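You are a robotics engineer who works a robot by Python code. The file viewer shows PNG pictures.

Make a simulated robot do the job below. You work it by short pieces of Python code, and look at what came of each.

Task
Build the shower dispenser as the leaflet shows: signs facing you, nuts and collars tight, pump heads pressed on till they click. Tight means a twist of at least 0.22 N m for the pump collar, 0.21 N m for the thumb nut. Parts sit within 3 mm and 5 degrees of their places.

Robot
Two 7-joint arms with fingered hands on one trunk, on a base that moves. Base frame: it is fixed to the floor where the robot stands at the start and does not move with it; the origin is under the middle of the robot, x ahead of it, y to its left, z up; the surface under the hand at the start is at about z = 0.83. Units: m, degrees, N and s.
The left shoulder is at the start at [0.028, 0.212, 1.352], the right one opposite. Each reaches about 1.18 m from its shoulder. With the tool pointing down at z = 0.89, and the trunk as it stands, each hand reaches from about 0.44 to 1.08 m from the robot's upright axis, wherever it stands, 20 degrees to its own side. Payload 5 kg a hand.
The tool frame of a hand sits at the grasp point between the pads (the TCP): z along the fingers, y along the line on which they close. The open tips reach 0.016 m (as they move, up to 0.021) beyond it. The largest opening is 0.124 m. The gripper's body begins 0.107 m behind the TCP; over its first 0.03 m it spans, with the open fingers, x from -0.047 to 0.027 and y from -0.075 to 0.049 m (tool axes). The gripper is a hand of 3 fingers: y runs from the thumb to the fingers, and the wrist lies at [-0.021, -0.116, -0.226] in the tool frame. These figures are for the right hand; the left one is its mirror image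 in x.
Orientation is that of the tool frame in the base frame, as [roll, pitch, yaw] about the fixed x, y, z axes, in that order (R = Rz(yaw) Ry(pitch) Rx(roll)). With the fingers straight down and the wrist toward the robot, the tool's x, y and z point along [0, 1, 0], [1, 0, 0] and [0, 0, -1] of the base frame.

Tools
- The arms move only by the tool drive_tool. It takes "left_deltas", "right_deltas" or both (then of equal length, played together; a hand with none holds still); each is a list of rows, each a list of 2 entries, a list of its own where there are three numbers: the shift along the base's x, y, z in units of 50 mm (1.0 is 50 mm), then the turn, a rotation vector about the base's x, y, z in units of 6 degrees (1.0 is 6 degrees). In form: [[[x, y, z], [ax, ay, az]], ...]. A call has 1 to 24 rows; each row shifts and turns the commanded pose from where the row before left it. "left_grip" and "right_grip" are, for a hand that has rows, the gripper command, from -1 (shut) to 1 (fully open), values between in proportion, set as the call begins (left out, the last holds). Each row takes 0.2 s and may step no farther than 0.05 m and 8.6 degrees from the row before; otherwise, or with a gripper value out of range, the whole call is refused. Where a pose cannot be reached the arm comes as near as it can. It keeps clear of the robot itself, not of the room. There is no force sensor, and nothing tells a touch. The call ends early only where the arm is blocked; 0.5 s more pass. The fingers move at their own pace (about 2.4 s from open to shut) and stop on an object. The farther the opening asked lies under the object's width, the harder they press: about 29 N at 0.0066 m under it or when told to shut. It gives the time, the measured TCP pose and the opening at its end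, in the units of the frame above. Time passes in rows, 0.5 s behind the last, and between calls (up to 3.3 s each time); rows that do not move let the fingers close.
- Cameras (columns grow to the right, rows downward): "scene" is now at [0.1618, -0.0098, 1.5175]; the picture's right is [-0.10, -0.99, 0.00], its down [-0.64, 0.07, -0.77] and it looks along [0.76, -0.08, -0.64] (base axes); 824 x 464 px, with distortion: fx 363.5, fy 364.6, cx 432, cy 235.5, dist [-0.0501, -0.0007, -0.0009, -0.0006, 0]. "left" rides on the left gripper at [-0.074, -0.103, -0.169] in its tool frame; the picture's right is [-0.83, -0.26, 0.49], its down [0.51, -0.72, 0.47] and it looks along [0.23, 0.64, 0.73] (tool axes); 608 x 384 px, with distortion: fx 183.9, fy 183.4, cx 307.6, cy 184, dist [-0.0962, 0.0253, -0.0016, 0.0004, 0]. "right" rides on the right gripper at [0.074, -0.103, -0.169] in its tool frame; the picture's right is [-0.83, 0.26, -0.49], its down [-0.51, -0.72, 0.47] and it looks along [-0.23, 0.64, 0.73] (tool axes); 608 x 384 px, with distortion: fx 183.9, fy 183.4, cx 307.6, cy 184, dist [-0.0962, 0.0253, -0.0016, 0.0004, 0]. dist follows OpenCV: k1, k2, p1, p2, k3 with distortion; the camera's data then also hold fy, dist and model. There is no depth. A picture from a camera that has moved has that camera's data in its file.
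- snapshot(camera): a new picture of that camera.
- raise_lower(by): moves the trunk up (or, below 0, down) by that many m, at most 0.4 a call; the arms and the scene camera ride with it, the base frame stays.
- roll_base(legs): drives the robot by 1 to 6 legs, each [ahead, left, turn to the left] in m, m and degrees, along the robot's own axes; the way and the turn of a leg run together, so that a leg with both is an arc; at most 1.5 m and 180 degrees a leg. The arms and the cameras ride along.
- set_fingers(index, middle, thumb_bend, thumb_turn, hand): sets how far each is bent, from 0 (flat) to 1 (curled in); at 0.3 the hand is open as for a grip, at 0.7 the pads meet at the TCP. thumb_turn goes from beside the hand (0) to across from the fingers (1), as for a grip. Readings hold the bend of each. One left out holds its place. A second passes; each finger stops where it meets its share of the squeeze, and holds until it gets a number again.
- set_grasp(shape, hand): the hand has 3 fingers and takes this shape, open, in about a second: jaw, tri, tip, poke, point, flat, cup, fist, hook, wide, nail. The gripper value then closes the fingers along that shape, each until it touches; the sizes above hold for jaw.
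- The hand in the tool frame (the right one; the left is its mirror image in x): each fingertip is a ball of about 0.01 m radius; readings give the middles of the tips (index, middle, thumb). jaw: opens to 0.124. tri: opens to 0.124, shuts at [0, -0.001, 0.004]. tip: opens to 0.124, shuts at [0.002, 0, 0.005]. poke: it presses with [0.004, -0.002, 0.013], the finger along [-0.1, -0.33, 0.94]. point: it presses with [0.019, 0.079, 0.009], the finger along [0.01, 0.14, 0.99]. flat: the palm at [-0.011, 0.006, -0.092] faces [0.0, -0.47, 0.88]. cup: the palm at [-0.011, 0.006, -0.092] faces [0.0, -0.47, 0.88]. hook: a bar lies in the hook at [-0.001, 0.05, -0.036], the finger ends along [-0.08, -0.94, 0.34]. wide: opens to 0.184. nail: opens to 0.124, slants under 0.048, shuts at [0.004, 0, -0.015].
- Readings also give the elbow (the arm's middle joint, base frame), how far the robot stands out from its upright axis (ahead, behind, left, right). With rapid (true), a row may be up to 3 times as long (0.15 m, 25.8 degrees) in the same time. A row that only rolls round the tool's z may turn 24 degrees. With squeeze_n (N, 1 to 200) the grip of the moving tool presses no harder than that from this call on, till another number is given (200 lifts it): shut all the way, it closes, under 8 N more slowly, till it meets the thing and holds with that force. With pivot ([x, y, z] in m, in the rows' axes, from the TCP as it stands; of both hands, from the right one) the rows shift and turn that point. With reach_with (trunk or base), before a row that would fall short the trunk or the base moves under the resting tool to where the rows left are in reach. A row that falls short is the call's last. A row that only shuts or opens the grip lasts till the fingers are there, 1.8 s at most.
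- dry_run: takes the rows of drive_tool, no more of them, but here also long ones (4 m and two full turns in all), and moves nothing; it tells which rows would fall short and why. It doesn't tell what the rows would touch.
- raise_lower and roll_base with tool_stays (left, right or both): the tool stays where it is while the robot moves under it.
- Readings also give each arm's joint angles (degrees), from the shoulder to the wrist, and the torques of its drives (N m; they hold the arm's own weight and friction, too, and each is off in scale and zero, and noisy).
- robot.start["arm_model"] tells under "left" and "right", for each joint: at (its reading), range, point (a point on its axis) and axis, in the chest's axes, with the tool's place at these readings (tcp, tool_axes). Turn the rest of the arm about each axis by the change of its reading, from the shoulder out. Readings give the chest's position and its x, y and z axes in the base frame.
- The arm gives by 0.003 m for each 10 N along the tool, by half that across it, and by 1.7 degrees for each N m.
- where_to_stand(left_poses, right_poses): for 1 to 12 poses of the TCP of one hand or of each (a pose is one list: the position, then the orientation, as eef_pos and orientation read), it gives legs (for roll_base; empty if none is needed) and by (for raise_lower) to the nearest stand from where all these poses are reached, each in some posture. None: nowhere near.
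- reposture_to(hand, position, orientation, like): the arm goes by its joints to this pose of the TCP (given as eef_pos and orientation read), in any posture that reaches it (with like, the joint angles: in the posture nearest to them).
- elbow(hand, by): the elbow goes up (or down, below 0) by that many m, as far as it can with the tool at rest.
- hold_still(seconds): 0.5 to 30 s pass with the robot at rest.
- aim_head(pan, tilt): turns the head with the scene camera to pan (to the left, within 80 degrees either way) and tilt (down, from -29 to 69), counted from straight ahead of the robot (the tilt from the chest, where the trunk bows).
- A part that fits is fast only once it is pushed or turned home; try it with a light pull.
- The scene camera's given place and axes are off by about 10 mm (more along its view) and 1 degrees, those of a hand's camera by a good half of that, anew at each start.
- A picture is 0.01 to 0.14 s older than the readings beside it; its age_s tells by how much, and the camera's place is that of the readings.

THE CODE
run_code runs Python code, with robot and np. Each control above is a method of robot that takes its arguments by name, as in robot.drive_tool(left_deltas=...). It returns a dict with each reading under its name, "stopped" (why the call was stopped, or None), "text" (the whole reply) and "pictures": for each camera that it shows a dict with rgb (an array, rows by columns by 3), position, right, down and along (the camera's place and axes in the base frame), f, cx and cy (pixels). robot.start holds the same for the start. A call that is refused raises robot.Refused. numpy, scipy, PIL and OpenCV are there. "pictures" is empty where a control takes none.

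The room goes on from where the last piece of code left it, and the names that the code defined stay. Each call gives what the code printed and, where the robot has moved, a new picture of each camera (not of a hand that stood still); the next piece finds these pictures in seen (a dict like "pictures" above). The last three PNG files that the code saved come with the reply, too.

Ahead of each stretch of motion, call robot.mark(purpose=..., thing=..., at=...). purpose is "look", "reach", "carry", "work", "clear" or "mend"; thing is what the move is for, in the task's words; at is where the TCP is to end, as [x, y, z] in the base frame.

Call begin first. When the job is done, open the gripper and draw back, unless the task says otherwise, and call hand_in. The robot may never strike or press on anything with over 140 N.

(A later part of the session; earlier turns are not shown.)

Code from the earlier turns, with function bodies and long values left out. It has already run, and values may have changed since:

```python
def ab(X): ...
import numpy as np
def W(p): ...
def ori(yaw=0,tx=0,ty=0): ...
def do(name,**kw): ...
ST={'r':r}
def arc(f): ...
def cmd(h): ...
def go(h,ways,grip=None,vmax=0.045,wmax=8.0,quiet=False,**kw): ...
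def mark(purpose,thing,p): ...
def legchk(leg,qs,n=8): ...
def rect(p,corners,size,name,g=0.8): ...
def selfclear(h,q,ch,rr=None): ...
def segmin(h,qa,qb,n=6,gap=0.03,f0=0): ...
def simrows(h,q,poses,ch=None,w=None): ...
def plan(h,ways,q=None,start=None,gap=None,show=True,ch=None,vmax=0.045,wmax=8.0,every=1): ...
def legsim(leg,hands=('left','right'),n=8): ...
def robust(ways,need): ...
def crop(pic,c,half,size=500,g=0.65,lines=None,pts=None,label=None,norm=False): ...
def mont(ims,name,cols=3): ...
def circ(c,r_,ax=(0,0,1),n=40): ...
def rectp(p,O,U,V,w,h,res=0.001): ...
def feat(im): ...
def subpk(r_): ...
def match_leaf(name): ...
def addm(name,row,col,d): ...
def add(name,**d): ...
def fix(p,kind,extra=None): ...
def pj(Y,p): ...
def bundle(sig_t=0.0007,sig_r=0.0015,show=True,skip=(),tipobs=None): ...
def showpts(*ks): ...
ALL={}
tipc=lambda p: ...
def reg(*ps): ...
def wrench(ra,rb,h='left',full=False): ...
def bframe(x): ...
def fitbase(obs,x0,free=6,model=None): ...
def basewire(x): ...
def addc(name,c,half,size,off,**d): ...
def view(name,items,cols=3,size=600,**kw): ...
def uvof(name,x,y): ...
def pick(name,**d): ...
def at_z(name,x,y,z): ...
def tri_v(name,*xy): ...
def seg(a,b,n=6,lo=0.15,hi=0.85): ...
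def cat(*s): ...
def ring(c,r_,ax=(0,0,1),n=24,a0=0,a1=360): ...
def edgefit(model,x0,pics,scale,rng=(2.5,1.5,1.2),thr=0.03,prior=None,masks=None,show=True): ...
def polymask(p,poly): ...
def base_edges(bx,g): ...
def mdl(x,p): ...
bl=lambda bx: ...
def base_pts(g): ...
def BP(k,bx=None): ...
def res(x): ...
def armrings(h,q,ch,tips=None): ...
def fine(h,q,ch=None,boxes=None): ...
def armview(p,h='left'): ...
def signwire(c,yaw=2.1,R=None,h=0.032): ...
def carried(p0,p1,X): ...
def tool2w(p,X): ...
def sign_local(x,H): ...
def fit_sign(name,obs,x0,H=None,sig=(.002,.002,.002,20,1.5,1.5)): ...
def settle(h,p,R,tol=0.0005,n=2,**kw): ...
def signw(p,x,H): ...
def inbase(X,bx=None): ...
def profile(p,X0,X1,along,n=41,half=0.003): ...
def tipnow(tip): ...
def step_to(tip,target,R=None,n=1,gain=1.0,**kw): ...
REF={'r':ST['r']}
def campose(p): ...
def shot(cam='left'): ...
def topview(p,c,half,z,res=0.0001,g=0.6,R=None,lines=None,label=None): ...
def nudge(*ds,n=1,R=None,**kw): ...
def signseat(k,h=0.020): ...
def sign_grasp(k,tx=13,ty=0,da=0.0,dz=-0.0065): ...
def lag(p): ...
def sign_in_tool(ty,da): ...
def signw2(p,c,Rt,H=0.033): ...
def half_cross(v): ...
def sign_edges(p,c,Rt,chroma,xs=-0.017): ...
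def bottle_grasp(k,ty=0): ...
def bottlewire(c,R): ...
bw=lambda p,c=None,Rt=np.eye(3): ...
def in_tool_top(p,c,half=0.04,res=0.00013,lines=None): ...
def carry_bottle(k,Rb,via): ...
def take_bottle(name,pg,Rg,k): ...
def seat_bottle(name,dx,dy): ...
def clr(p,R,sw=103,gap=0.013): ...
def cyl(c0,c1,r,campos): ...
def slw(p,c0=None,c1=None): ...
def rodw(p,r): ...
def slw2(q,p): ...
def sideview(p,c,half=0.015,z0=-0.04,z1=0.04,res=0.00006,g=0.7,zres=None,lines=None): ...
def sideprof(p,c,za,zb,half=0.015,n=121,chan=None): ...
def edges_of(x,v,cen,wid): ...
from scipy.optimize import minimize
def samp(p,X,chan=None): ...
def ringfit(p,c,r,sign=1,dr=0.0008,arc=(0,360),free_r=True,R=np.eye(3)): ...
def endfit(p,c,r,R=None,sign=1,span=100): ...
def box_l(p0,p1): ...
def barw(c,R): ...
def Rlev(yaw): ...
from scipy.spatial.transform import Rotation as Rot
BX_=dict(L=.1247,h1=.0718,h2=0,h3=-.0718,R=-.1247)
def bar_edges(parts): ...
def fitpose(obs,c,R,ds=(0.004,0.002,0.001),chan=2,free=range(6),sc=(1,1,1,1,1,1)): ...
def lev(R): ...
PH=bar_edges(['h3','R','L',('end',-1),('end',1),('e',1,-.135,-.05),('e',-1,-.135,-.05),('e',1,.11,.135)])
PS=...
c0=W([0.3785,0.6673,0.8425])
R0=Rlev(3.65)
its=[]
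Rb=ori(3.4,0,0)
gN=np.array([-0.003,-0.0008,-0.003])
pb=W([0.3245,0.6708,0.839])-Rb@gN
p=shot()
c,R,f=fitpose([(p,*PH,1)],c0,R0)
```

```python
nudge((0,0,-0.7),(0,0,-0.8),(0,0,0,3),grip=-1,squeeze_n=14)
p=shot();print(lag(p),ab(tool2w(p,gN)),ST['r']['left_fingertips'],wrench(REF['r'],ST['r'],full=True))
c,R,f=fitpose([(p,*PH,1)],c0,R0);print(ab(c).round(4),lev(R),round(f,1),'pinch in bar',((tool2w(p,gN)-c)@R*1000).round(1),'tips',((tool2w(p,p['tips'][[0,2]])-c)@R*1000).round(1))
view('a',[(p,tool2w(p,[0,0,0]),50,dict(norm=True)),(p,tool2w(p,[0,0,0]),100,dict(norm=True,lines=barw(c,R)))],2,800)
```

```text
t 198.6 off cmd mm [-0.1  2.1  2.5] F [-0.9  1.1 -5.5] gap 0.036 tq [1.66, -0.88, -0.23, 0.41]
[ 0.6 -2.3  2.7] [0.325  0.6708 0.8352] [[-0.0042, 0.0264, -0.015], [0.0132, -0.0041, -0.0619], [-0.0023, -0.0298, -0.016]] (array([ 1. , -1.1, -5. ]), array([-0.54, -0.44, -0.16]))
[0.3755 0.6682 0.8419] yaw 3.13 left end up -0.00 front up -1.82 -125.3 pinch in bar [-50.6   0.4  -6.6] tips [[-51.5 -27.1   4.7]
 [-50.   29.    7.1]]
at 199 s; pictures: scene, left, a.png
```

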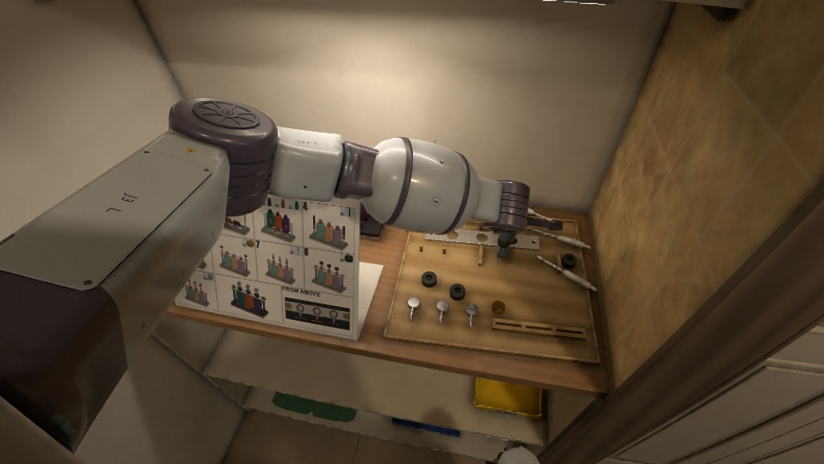

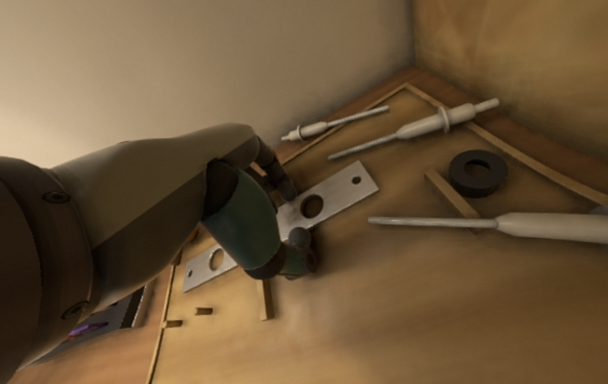

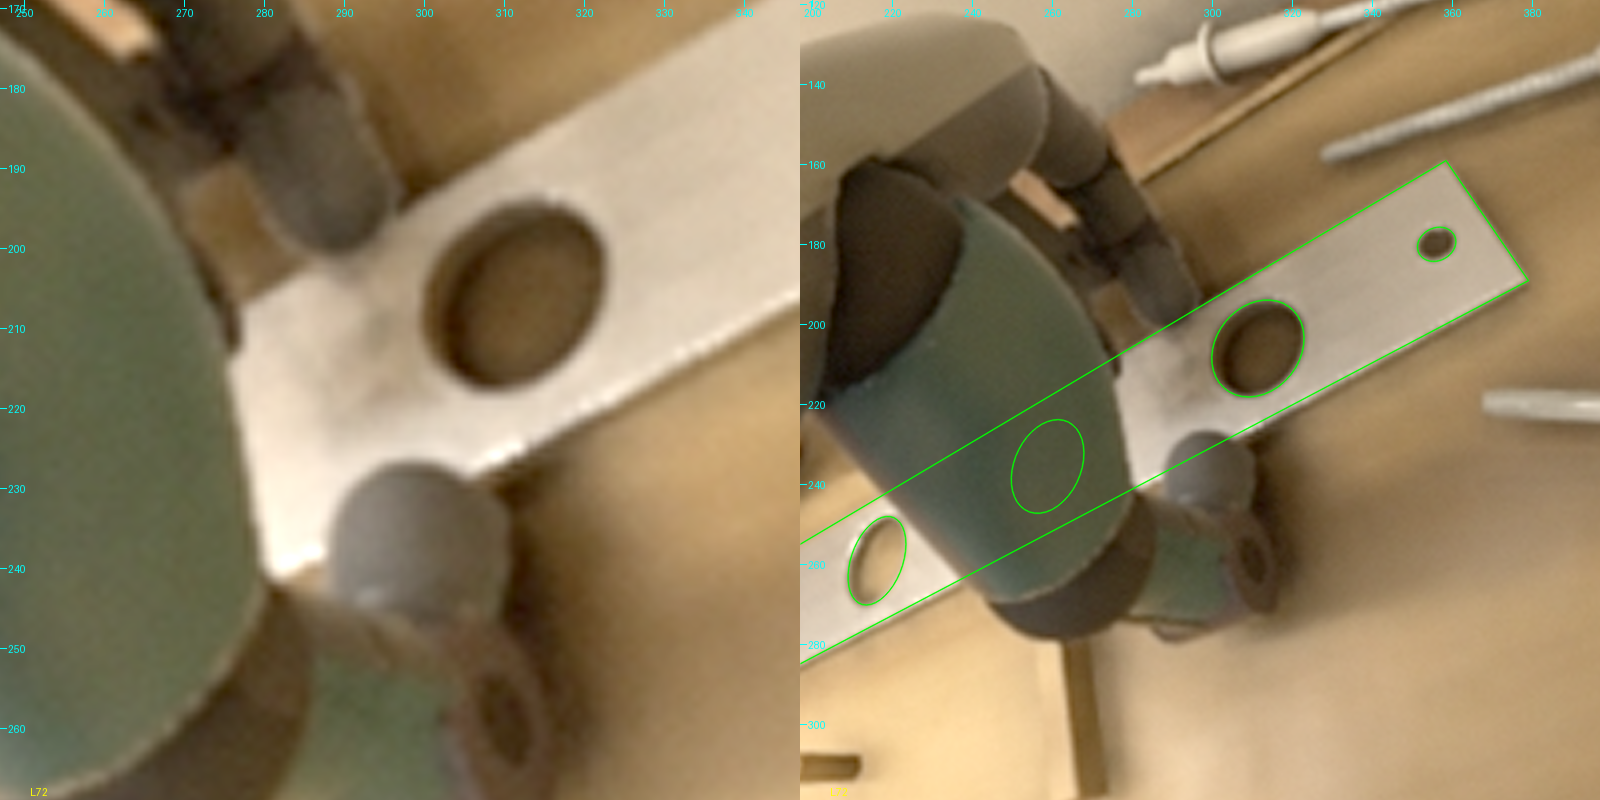

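```python
mark('carry','silver bar',W([0.71,0.686,0.965]))
nudge((0,0,4),(0,0,8))
p=shot();s=shot('scene');print(lag(p),ab(tool2w(p,gN)),ST['r']['left_fingertips'],wrench(REF['r'],ST['r'],full=True))
c,R,f=fitpose([(p,*PH,1)],c0+W([-0.003,0,0.003]),R0);print(ab(c).round(4),lev(R),round(f,1),'pinch in bar',((tool2w(p,gN)-c)@R*1000).round(1),'tips',((tool2w(p,p['tips'][[0,2]])-c)@R*1000).round(1))
view('a',[(p,tool2w(p,[0,0,0]),50,dict(norm=True)),(p,tool2w(p,[0,0,0]),100,dict(norm=True,lines=barw(c,R)))],2,800)
```

```text
t 199.5 off cmd mm [ 1.1  1.9 -0.2] F [-0.5 -0.1  0.9] gap 0.0336 tq [1.6, -1.18, -0.22, 0.38]
[-0.  -1.9 -0.5] [0.3244 0.6712 0.844 ] [[-0.0047, 0.0262, -0.0144], [0.0125, -0.0037, -0.0623], [-0.003, -0.029, -0.0159]] (array([-0.8,  0.6,  0.9]), array([ 0.21,  0.07, -0.01]))
[0.3749 0.6688 0.846 ] yaw 3.23 left end up -1.55 front up -1.45 -121.5 pinch in bar [-50.5   0.5  -3.3] tips [[-52.4 -26.7   7.4]
 [-51.   28.4  10.2]]
at 200 s; pictures: scene, left, a.png
```

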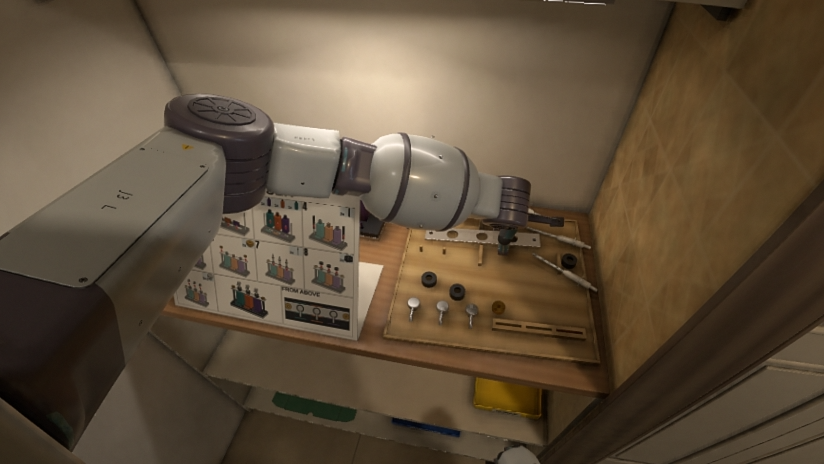

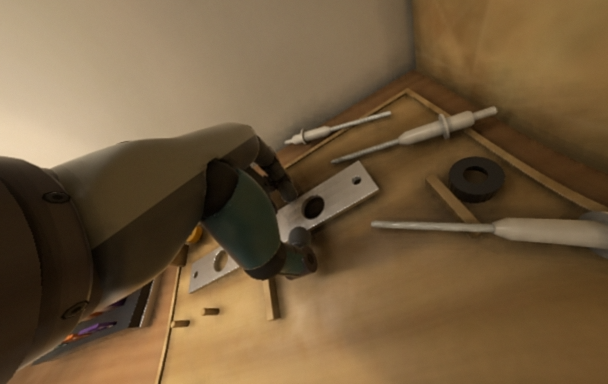

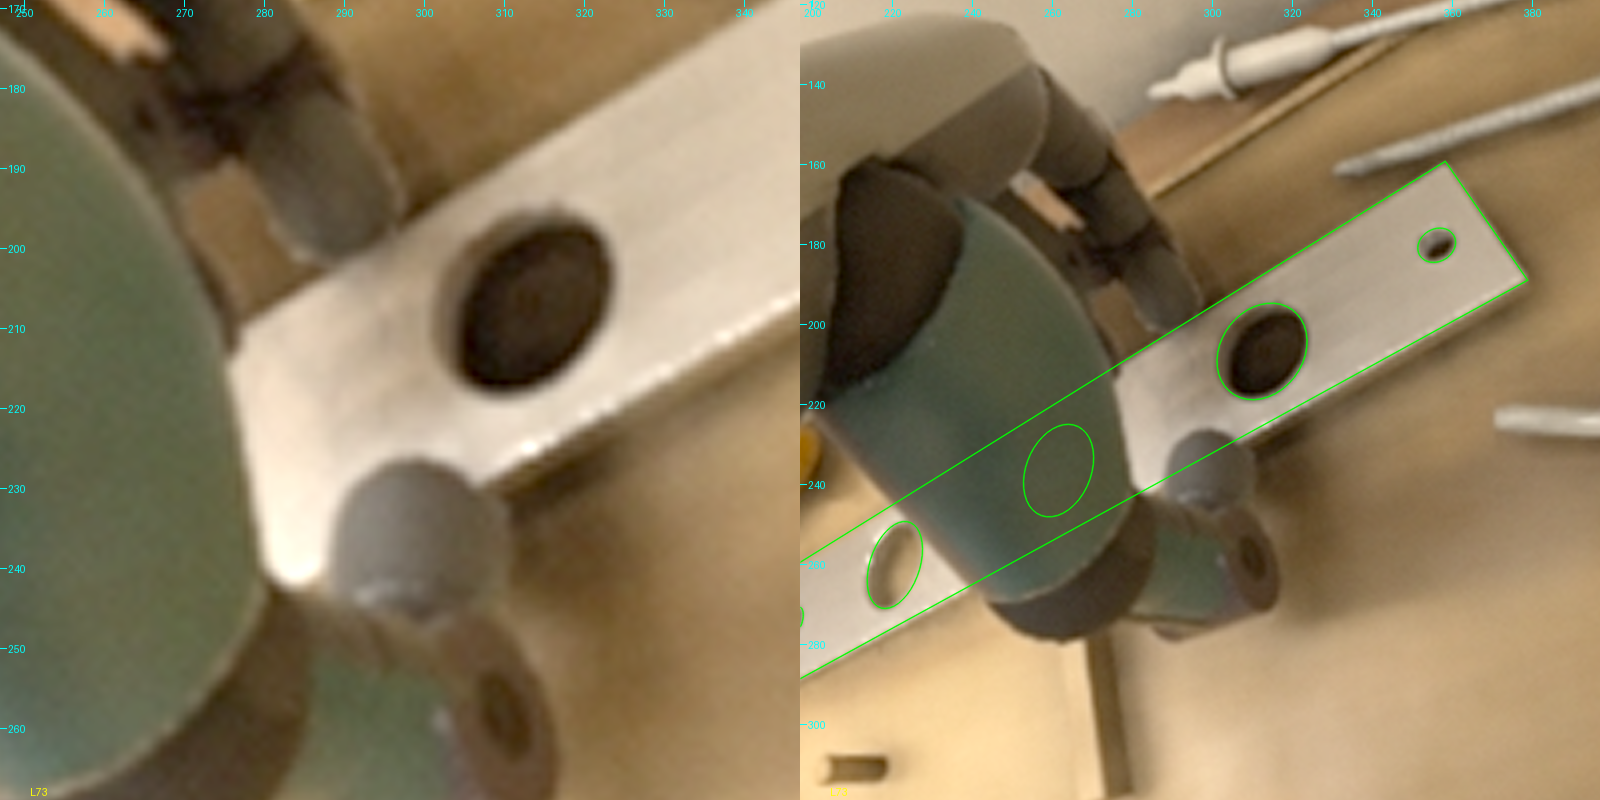

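```python
def strip_l(h,a0=0.3695,a1=0.3775,b0=0.585,b1=0.644,yaw=3.0):
    R=Rlev(yaw);c=W([(a0+a1)/2,(b0+b1)/2,0.839])
    return [c+l@R.T for l in box_l([-(a1-a0)/2,-(b1-b0)/2,0],[(a1-a0)/2,(b1-b0)/2,h])]
X=W([0.373,0.60,0.845])
view('a',[(ALL[n],X,hf,dict(norm=True,lines=strip_l(0.012,b0=0.590,b1=0.646))) for n,hf in (('L53',35),('L66',25),('L73',35),('S24',16),('L56',40),('L65',25))]+[(ALL[n],X,hf,dict(norm=True)) for n,hf in (('L53',35),('L66',25),('L73',35),('S24',16),('L56',40),('L65',25))],6,330)
view('b',[(ALL[n],X,hf,dict(norm=True)) for n,hf in (('L53',30),('L66',22),('L73',30),('S24',16),('L56',35),('L65',22))],3,600)
```

```text
at 200 s; pictures: a.png, b.png
```

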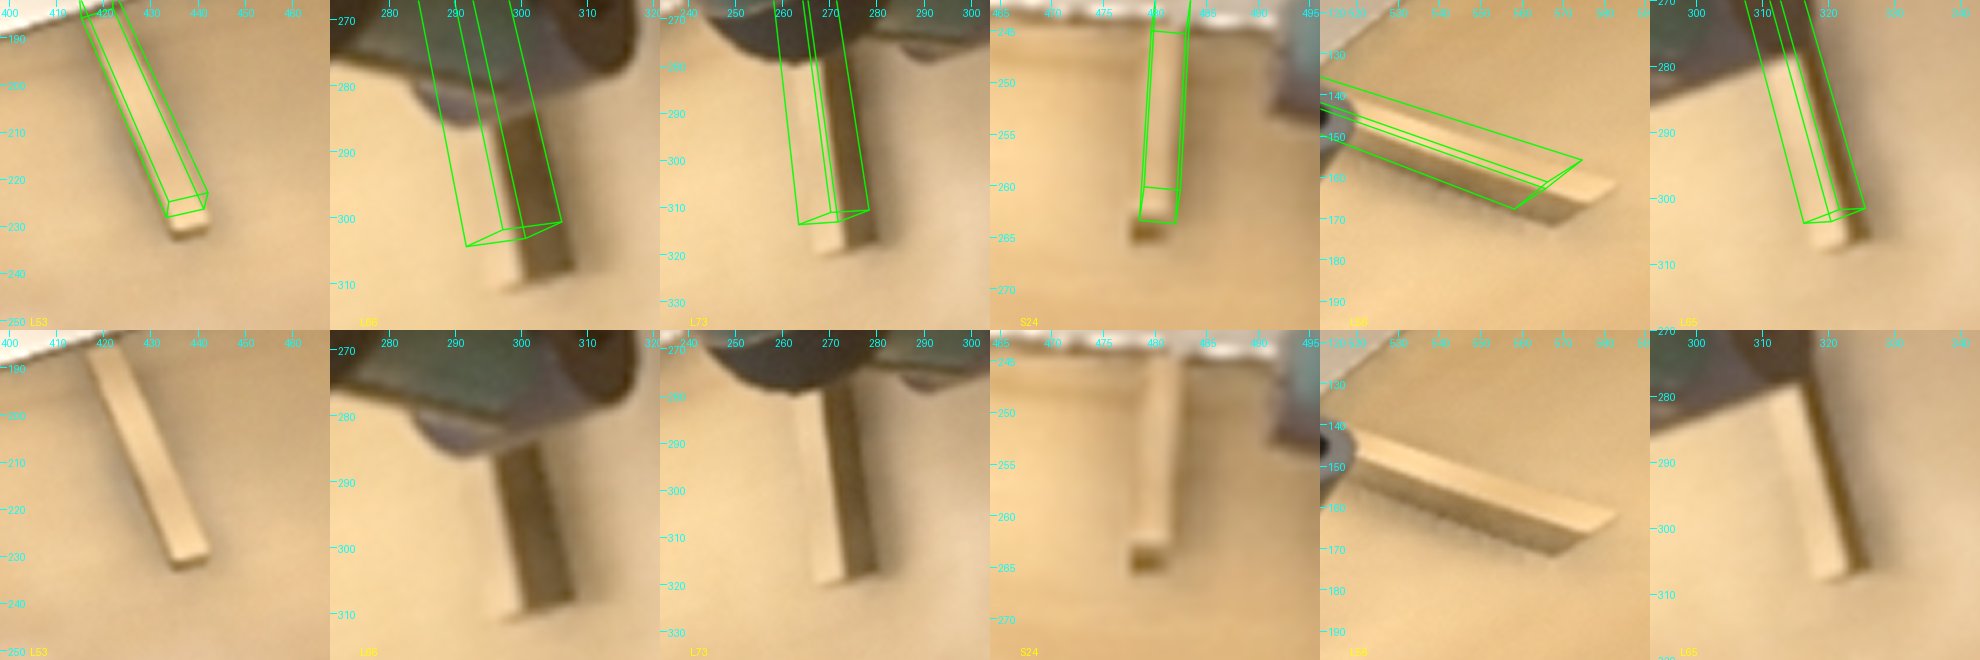

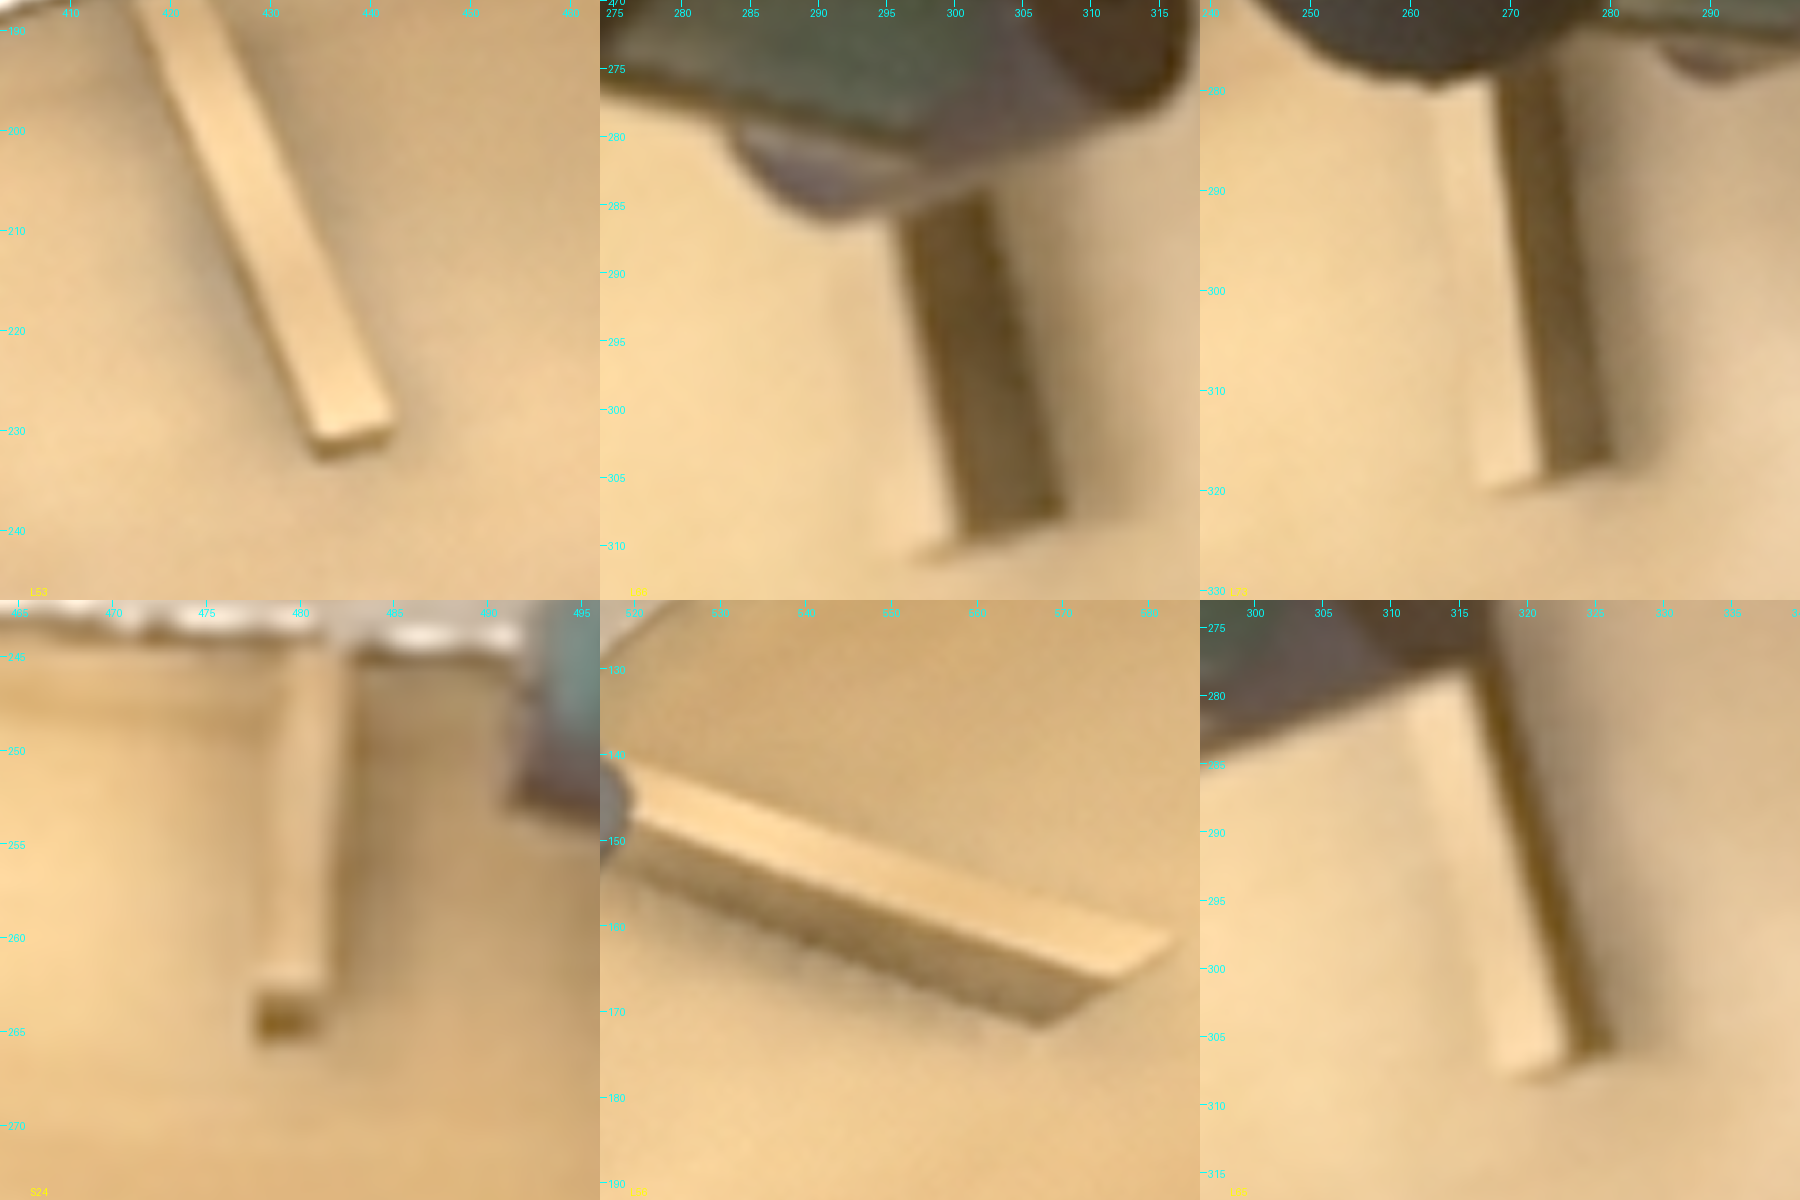

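```python
E=c+R[:,0]*0.138;print(ab(E))
p0,Rc=cmd('left')
def about(E,deg,p,R):
    Q=Rot.from_rotvec([0,0,np.radians(deg)]).as_matrix();return E+Q@(p-E),Q@R
for sw in (-13,-16.5):
    w=[(p0+[0,0,0.007],Rc,1),(p0+[0,0,0.014],Rc,1)]+[(*about(E,sw*k/4,p0+[0,0,0.014],Rc),1) for k in range(1,5)]+[(*about(E,sw,p0+[0,0,0.008],Rc),1)]
    q=plan('left',w,gap=0.035)
    print(fine('left',q))
    cc,RR=about(E,sw,c,R);print('centre',ab(cc),lev(RR))
pq=shot();c1,R1,f=fitpose([(pq,*PH,1)],c,R);print(ab(c1).round(4),lev(R1))
```

```text
[0.5126 0.661  0.8423]
0 [0.327 0.674 0.848] elb [0.7  0.38 1.26] sw 102 lim j3 37 (0.024, 'leaflet', 'fore') self 0.26
1 [0.327 0.674 0.855] elb [0.71 0.38 1.26] sw 102 lim j3 37 (0.027, 'leaflet', 'fore') self 0.27
2 [0.327 0.663 0.855] elb [0.71 0.38 1.26] sw 102 lim j3 36 (0.024, 'leaflet', 'fore') self 0.27
3 [0.327 0.653 0.855] elb [0.72 0.37 1.27] sw 102 lim j3 36 (0.021, 'leaflet', 'fore') self 0.27
4 [0.328 0.642 0.855] elb [0.73 0.37 1.27] sw 103 lim j3 35 (0.019, 'leaflet', 'fore') self 0.27
5 [0.329 0.632 0.855] elb [0.74 0.37 1.27] sw 103 lim j3 35 (0.018, 'leaflet', 'fore') self 0.28
6 [0.329 0.632 0.849] elb [0.74 0.37 1.27] sw 103 lim j3 34 (0.014, 'leaflet', 'fore') self 0.28
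rows 7 worst (0.014, 'leaflet', 'fore') joint margin 34 q end [  95.   21. -113.   93.   38.  -54.   85.]
[(0.021, 'leaflet', 'fore'), (0.099, 'desk', 'hand'), (0.121, 'back', 'hand')]
centre [0.3767 0.6376 0.846 ] yaw -9.77 left end up -1.55 front up -1.45
0 [0.327 0.674 0.848] elb [0.7  0.38 1.26] sw 102 lim j3 37 (0.024, 'leaflet', 'fore') self 0.26
1 [0.327 0.674 0.855] elb [0.71 0.38 1.26] sw 102 lim j3 37 (0.027, 'leaflet', 'fore') self 0.27
2 [0.327 0.66  0.855] elb [0.72 0.38 1.26] sw 102 lim j3 36 (0.023, 'leaflet', 'fore') self 0.27
3 [0.328 0.647 0.855] elb [0.73 0.37 1.27] sw 102 lim j3 35 (0.02, 'leaflet', 'fore') self 0.27
4 [0.329 0.634 0.855] elb [0.74 0.37 1.27] sw 103 lim j3 35 (0.018, 'leaflet', 'fore') self 0.28
5 [0.331 0.621 0.855] elb [0.75 0.37 1.27] sw 104 lim j3 34 (0.017, 'leaflet', 'fore') self 0.28
6 [0.331 0.621 0.849] elb [0.75 0.37 1.27] sw 104 lim j3 34 (0.014, 'leaflet', 'fore') self 0.28
rows 7 worst (0.014, 'leaflet', 'fore') joint margin 34 q end [  95.   22. -113.   95.   38.  -52.   83.]
[(0.019, 'leaflet', 'fore'), (0.099, 'desk', 'hand'), (0.131, 'back', 'hand')]
centre [0.3784 0.6294 0.846 ] yaw -13.27 left end up -1.55 front up -1.45
[0.3749 0.6688 0.846 ] yaw 3.24 left end up -1.53 front up -1.46
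at 200 s; pictures: none, as the robot has not moved
```

```python
mark('mend','silver bar',about(E,-16.5,p0+[0,0,0.008],Rc)[0])
sw=-16.5
go('left',[(p0+[0,0,0.007],Rc,1),(p0+[0,0,0.014],Rc,1)],quiet=True)
p=shot();c1,R1,f=fitpose([(p,*PH,1)],c+[0,0,0.009],R@Rot.from_rotvec([0,np.radians(3.7)*np.sign((R@Rot.from_rotvec([0,0.1,0]).as_matrix())[2,0]*-1),0]).as_matrix());print(ab(c1).round(4),lev(R1),round(f,1),ST['r']['left_finger_gap'],((tool2w(p,p['tips'][[0,2]])-c1)@R1*1000).round(1))
if c1[2]>0.8538 and f<-105:
    w=[(*about(E,sw*k,p0+[0,0,0.014],Rc),1) for k in (0.15,0.4,0.65,0.88,1)]+[(*about(E,sw,p0+[0,0,0.009],Rc),1)]
    go('left',w)
    c1,R1=about(E,sw,c1,R1);p=shot();c1,R1,f=fitpose([(p,*PH,1)],c1-[0,0,0.003],R1);print(ab(c1).round(4),lev(R1),round(f,1),((tool2w(p,p['tips'][[0,2]])-c1)@R1*1000).round(1))
view('a',[(p,tool2w(p,[0,0,0]),50,dict(norm=True)),(p,tool2w(p,[0,0,0]),110,dict(norm=True,lines=barw(c1,R1)))],2,800)
```

```text
[0.3758 0.6689 0.855 ] yaw 2.40 left end up -5.85 front up -2.58 -103.4 0.0324 [[-51.6 -26.7   7.8]
 [-52.2  28.6  10. ]]
at 200 s; pictures: scene, left, a.png
```

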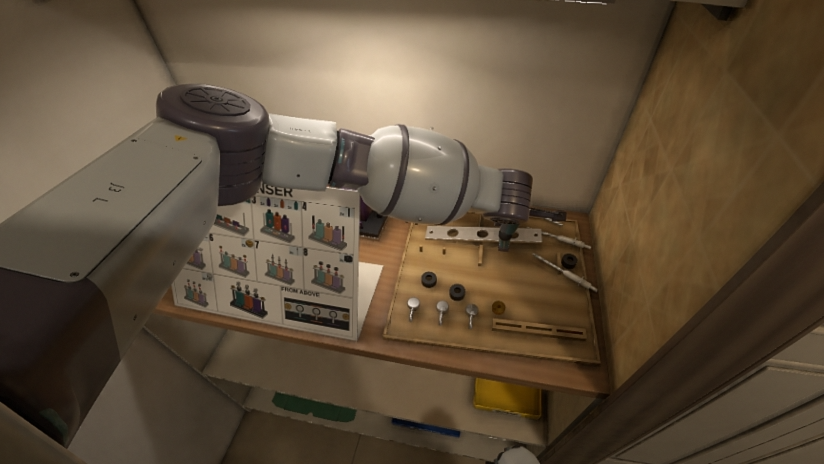

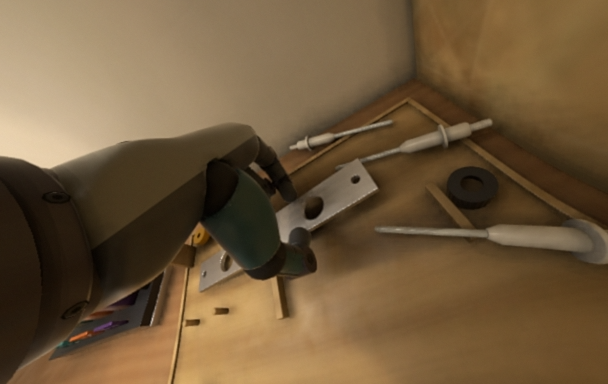

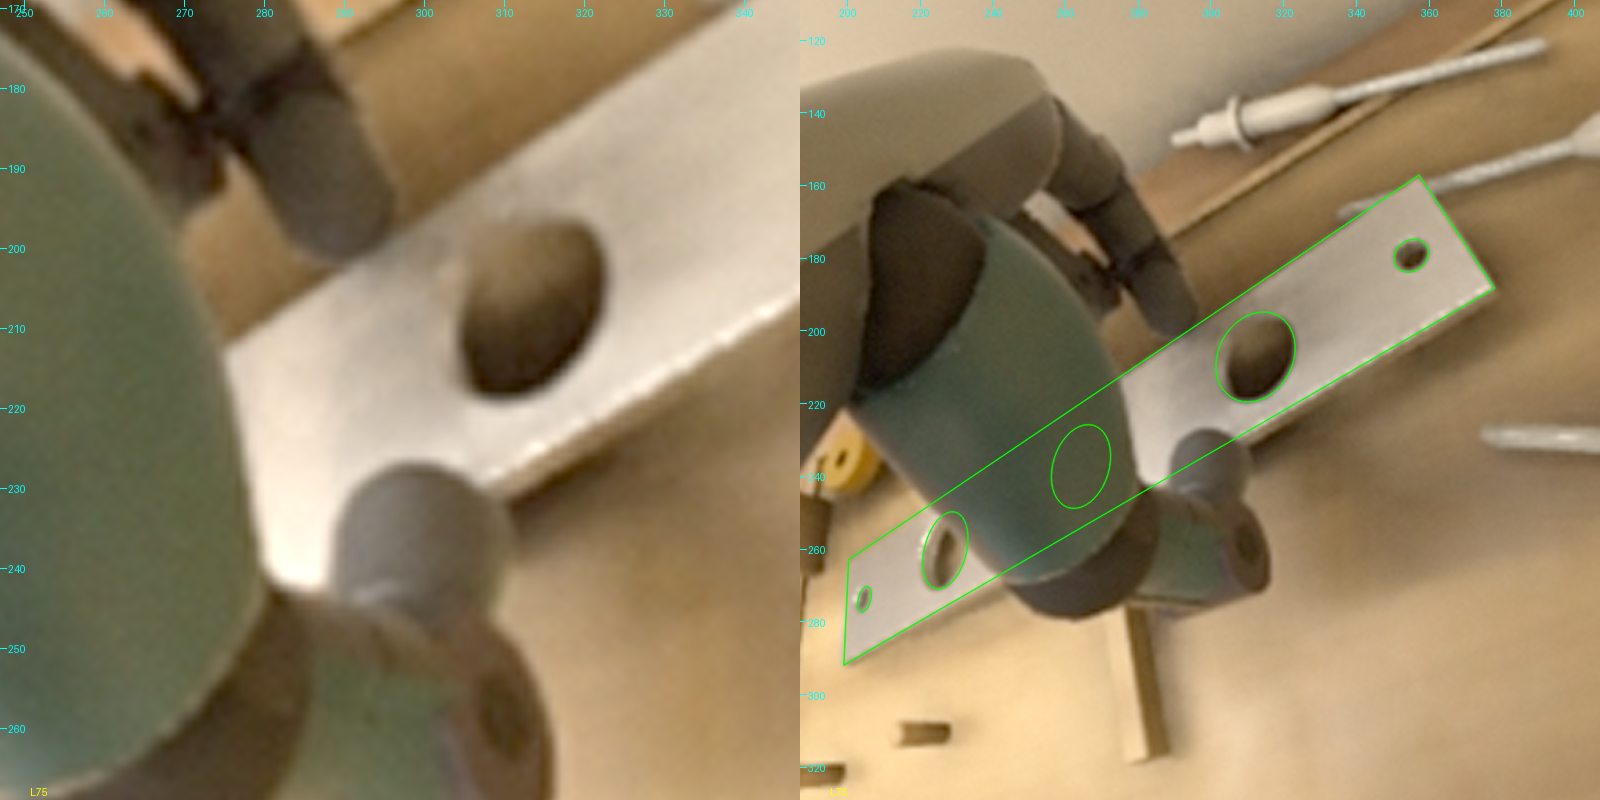

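```python
w=[(*about(E,sw*k,p0+[0,0,0.0175],Rc),1) for k in (0.08,0.35,0.62,0.87,1)]+[(*about(E,sw,p0+[0,0,0.0095],Rc),2)]
go('left',w)
c1,R1=about(E,sw,c1,R1);p=shot();c1,R1,f=fitpose([(p,*PH,1)],c1-[0,0,0.003],R1);print(ab(c1).round(4),lev(R1),round(f,1),((tool2w(p,p['tips'][[0,2]])-c1)@R1*1000).round(1))
s=shot('scene')
view('a',[(s,c1,70,dict(norm=True,lines=strip_l(0.0105,b0=0.5835,b1=0.640))),(p,tool2w(p,[0,0,0]),110,dict(norm=True,lines=barw(c1,R1)+strip_l(0.0105,b0=0.5835,b1=0.640)))],2,800)
```

```text
t 202.2 stop None | left tcp [0.331  0.6203 0.8514] ori [-12.9   0.1   0.1] gap 0.0324 sw 104 q [  95.8   21.7 -113.7   95.1   38.1  -52.4   83.5] tq [43.58, -2.98, 19.69, 1.46, -0.91, -0.18, 0.39] (0.016, 'leaflet', 'fore')
   err mm [-0.4 -0.3  0.4] deg [ 0.12 -0.07  0.2 ]
[0.3759 0.6304 0.8502] yaw -14.76 left end up -5.94 front up -1.62 -106.7 [[-51.1 -26.1   9.5]
 [-52.4  29.3  11. ]]
at 202 s; pictures: scene, left, a.png
```

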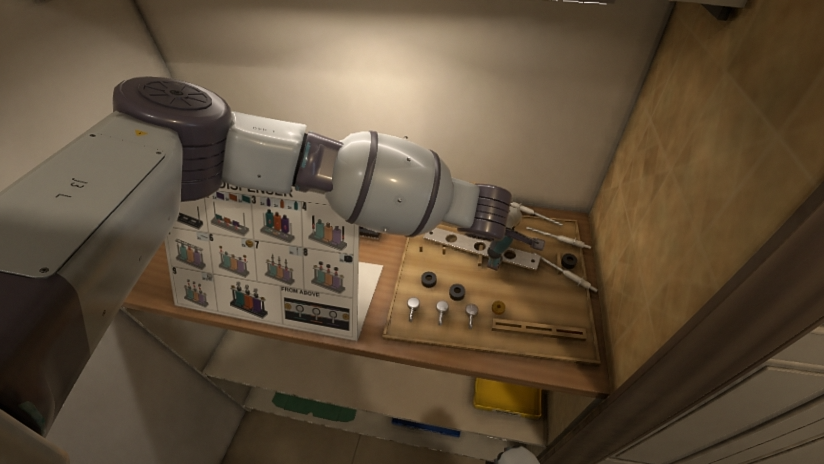

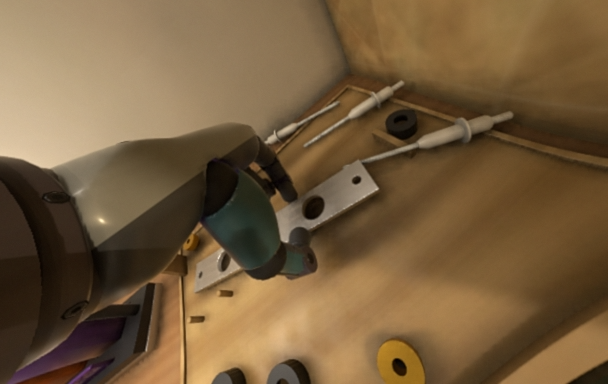

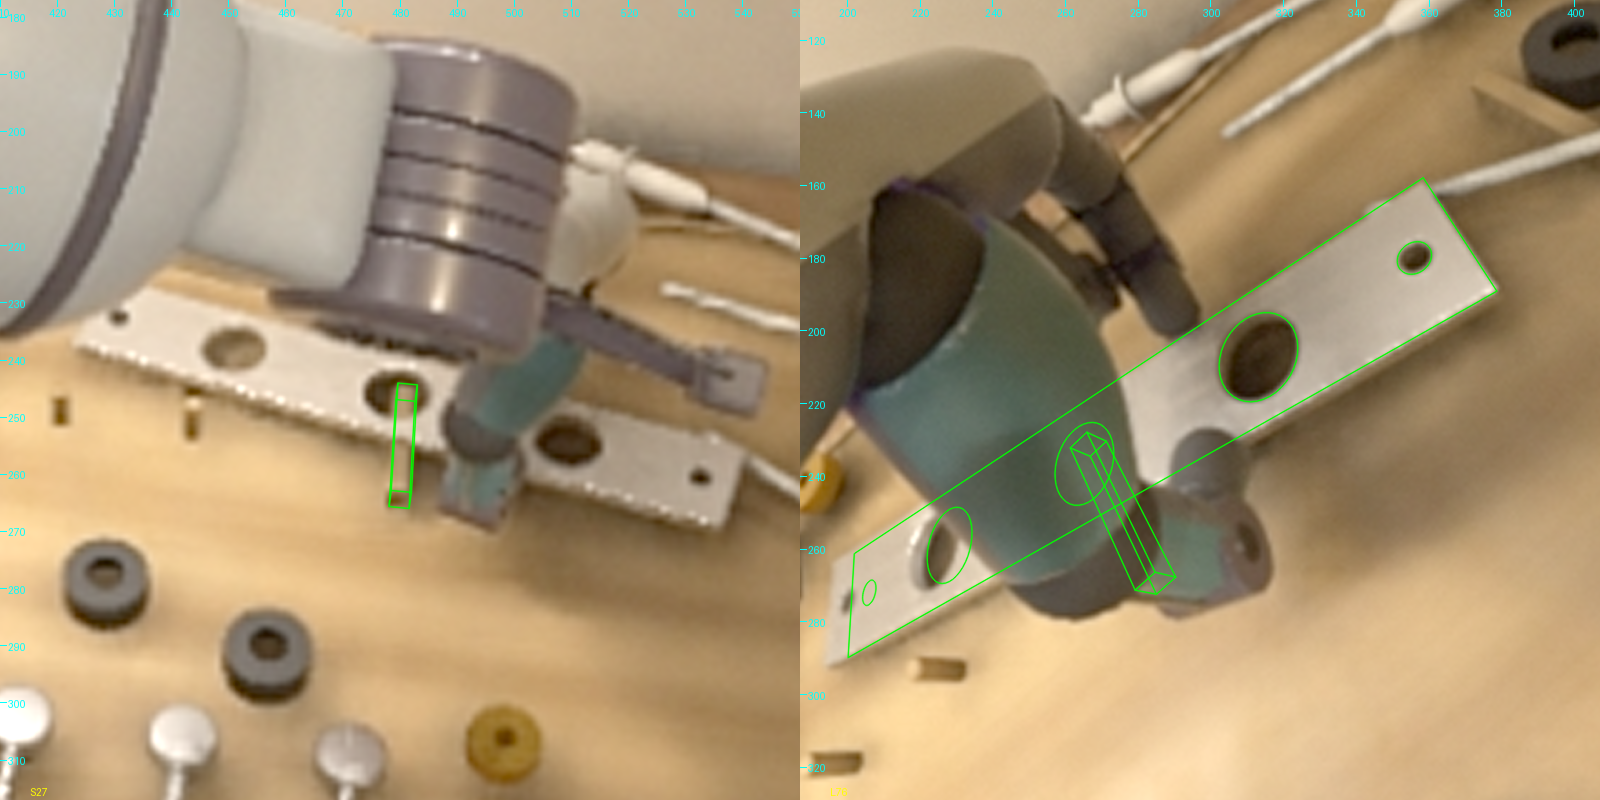

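```python
def tiltbar(R,deg): return R@Rot.from_rotvec([0,np.radians(deg),0]).as_matrix()
print(lev(tiltbar(Rlev(-13.3),4)))
def bestfit(p,P,c,R,**k):
    return min((fitpose([(p,*P,1)],c+[0,0,dz],tiltbar(R,dp),**k) for dz in(-0.002,0.002) for dp in(-1,1)),key=lambda o:o[2])
PH2=bar_edges(['h3','R','L','h1',('end',-1),('end',1),('e',1,-.135,-.06),('e',-1,-.135,-.06),('e',1,.09,.135),('e',-1,.09,.135)])
c1,R1,f=bestfit(p,PH2,W([0.378,0.63,0.8525]),tiltbar(Rlev(-13.3),4));print(ab(c1).round(4),lev(R1),round(f,1),'E',ab(c1+R1[:,0]*0.138))
sw2=-22.8
w=[(*about(E,-16.5-0.8,p0+[0,0,0.014],Rc),1),(*about(E,-20.5,p0+[0,0,0.014],Rc),1),(*about(E,sw2,p0+[0,0,0.014],Rc),1),(*about(E,sw2,p0+[0,0,0.0085],Rc),2)]
q=plan('left',w,gap=0.035,show=False);print(fine('left',q))
go('left',w)
c1,R1=about(E,sw2+16.5,c1,R1);p=shot();c1,R1,f=bestfit(p,PH2,c1,R1);print(ab(c1).round(4),lev(R1),round(f,1),((tool2w(p,p['tips'][[0,2]])-c1)@R1*1000).round(1))
s=shot('scene')
view('a',[(s,c1,70,dict(norm=True)),(p,tool2w(p,[0,0,0]),110,dict(norm=True,lines=barw(c1,R1)+strip_l(0.0105,b0=0.5835,b1=0.640)))],2,800)
```

```text
yaw -13.30 left end up -4.00 front up 0.00
[0.3766 0.6283 0.8542] yaw -13.64 left end up -3.84 front up -0.79 -133.4 E [0.5105 0.6607 0.845 ]
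rows 5 worst (0.014, 'leaflet', 'fore') joint margin 32 q end [  97.   24. -115.   98.   37.  -48.   80.]
[(0.016, 'leaflet', 'fore'), (0.1, 'desk', 'hand'), (0.148, 'back', 'hand')]
t 203.7 stop None | left tcp [0.3369 0.5993 0.8504] ori [-19.3  -0.1  -0.1] gap 0.0324 sw 105 q [  96.3   23.7 -115.2   98.    37.   -48.6   79.7] tq [42.08, -2.36, 19.23, 2.82, -0.85, -0.07, 0.37] (0.015, 'leaflet', 'fore')
   err mm [-0.1 -1.6  0.4] deg [-0.13  0.06  0.1 ]
[0.3813 0.6141 0.8558] yaw -20.11 left end up -1.96 front up -1.05 -143.3 [[-50.8 -27.6   7.3]
 [-51.   27.8   8.2]]
at 204 s; pictures: scene, left, a.png
```

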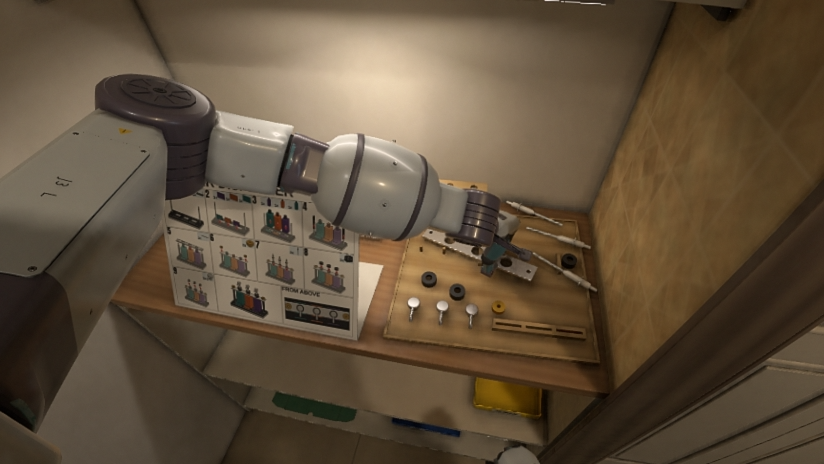

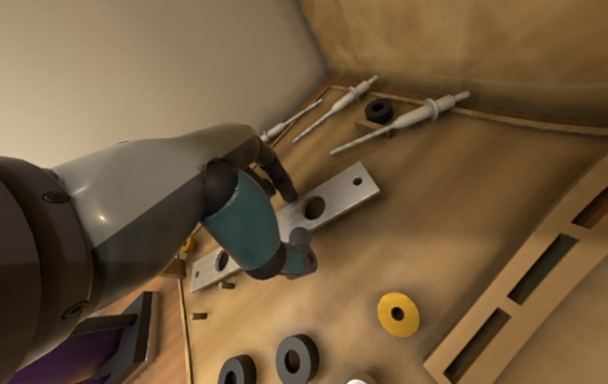

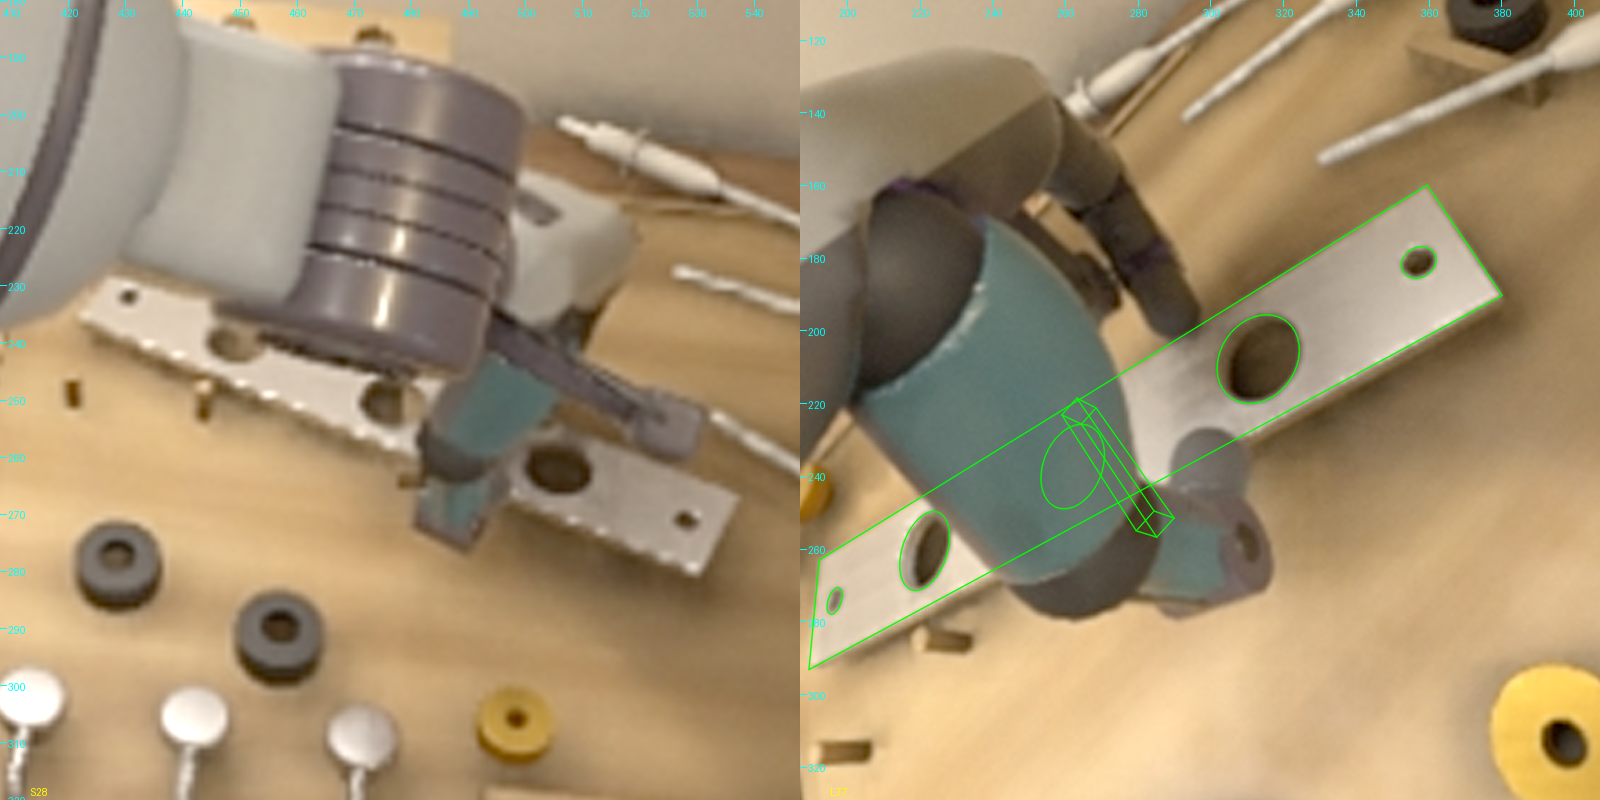

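```python
nudge((0,0,0),grip=-0.05)
pr,Rr_=cmd('left')
pj=c1+R1@np.array([-0.036,0,0]);pj[2]=0.885
Rj=ori(-20,0,-2)
w=[(pr+[0,0,0.02],Rr_,1),(pj,Rj,1)]
q=plan('left',w+[(pj-[0,0,0.026],Rj)],gap=0.06,show=False);print(fine('left',q))
go('left',w,quiet=True)
r=do('set_grasp',shape='jaw',hand='left');print(r['left_fingertips'],r['left_finger_gap'])
p=shot();s=shot('scene')
PH3=bar_edges(['h3','R','L',('end',-1),('end',1),('e',1,-.135,-.02),('e',-1,-.135,-.02),('e',1,.11,.135),('e',-1,.11,.135)])
c2,R2,f=bestfit(p,PH3,c1,tiltbar(R1,3));print(ab(c2).round(4),lev(R2),round(f,1))
view('a',[(s,c1,70,dict(norm=True,lines=barw(c2,R2))),(p,tool2w(p,[0,0,0.02]),110,dict(norm=True,lines=barw(c2,R2)+strip_l(0.013,b0=0.5835,b1=0.640)))],2,800)
```

```text
t 205.3 off cmd mm [-0.2  1.6  0.3] F [-1.  -0.5 -1.2] gap 0.0587 tq [2.17, -1.0, -0.12, 0.4]
rows 3 worst (0.018, 'leaflet', 'fore') joint margin 31 q end [  98.   24. -116.   99.   38.  -50.   78.]
[(0.02, 'leaflet', 'fore'), (0.108, 'desk', 'hand'), (0.148, 'back', 'hand')]
[[-0.0077, 0.0656, 0.0051], [0.0161, 0.0666, 0.005], [-0.0009, -0.0711, 0.0031]] 0.117
[0.3815 0.6141 0.8533] yaw -20.43 left end up -4.45 front up -4.16 -134.3
at 207 s; pictures: scene, left, a.png
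```

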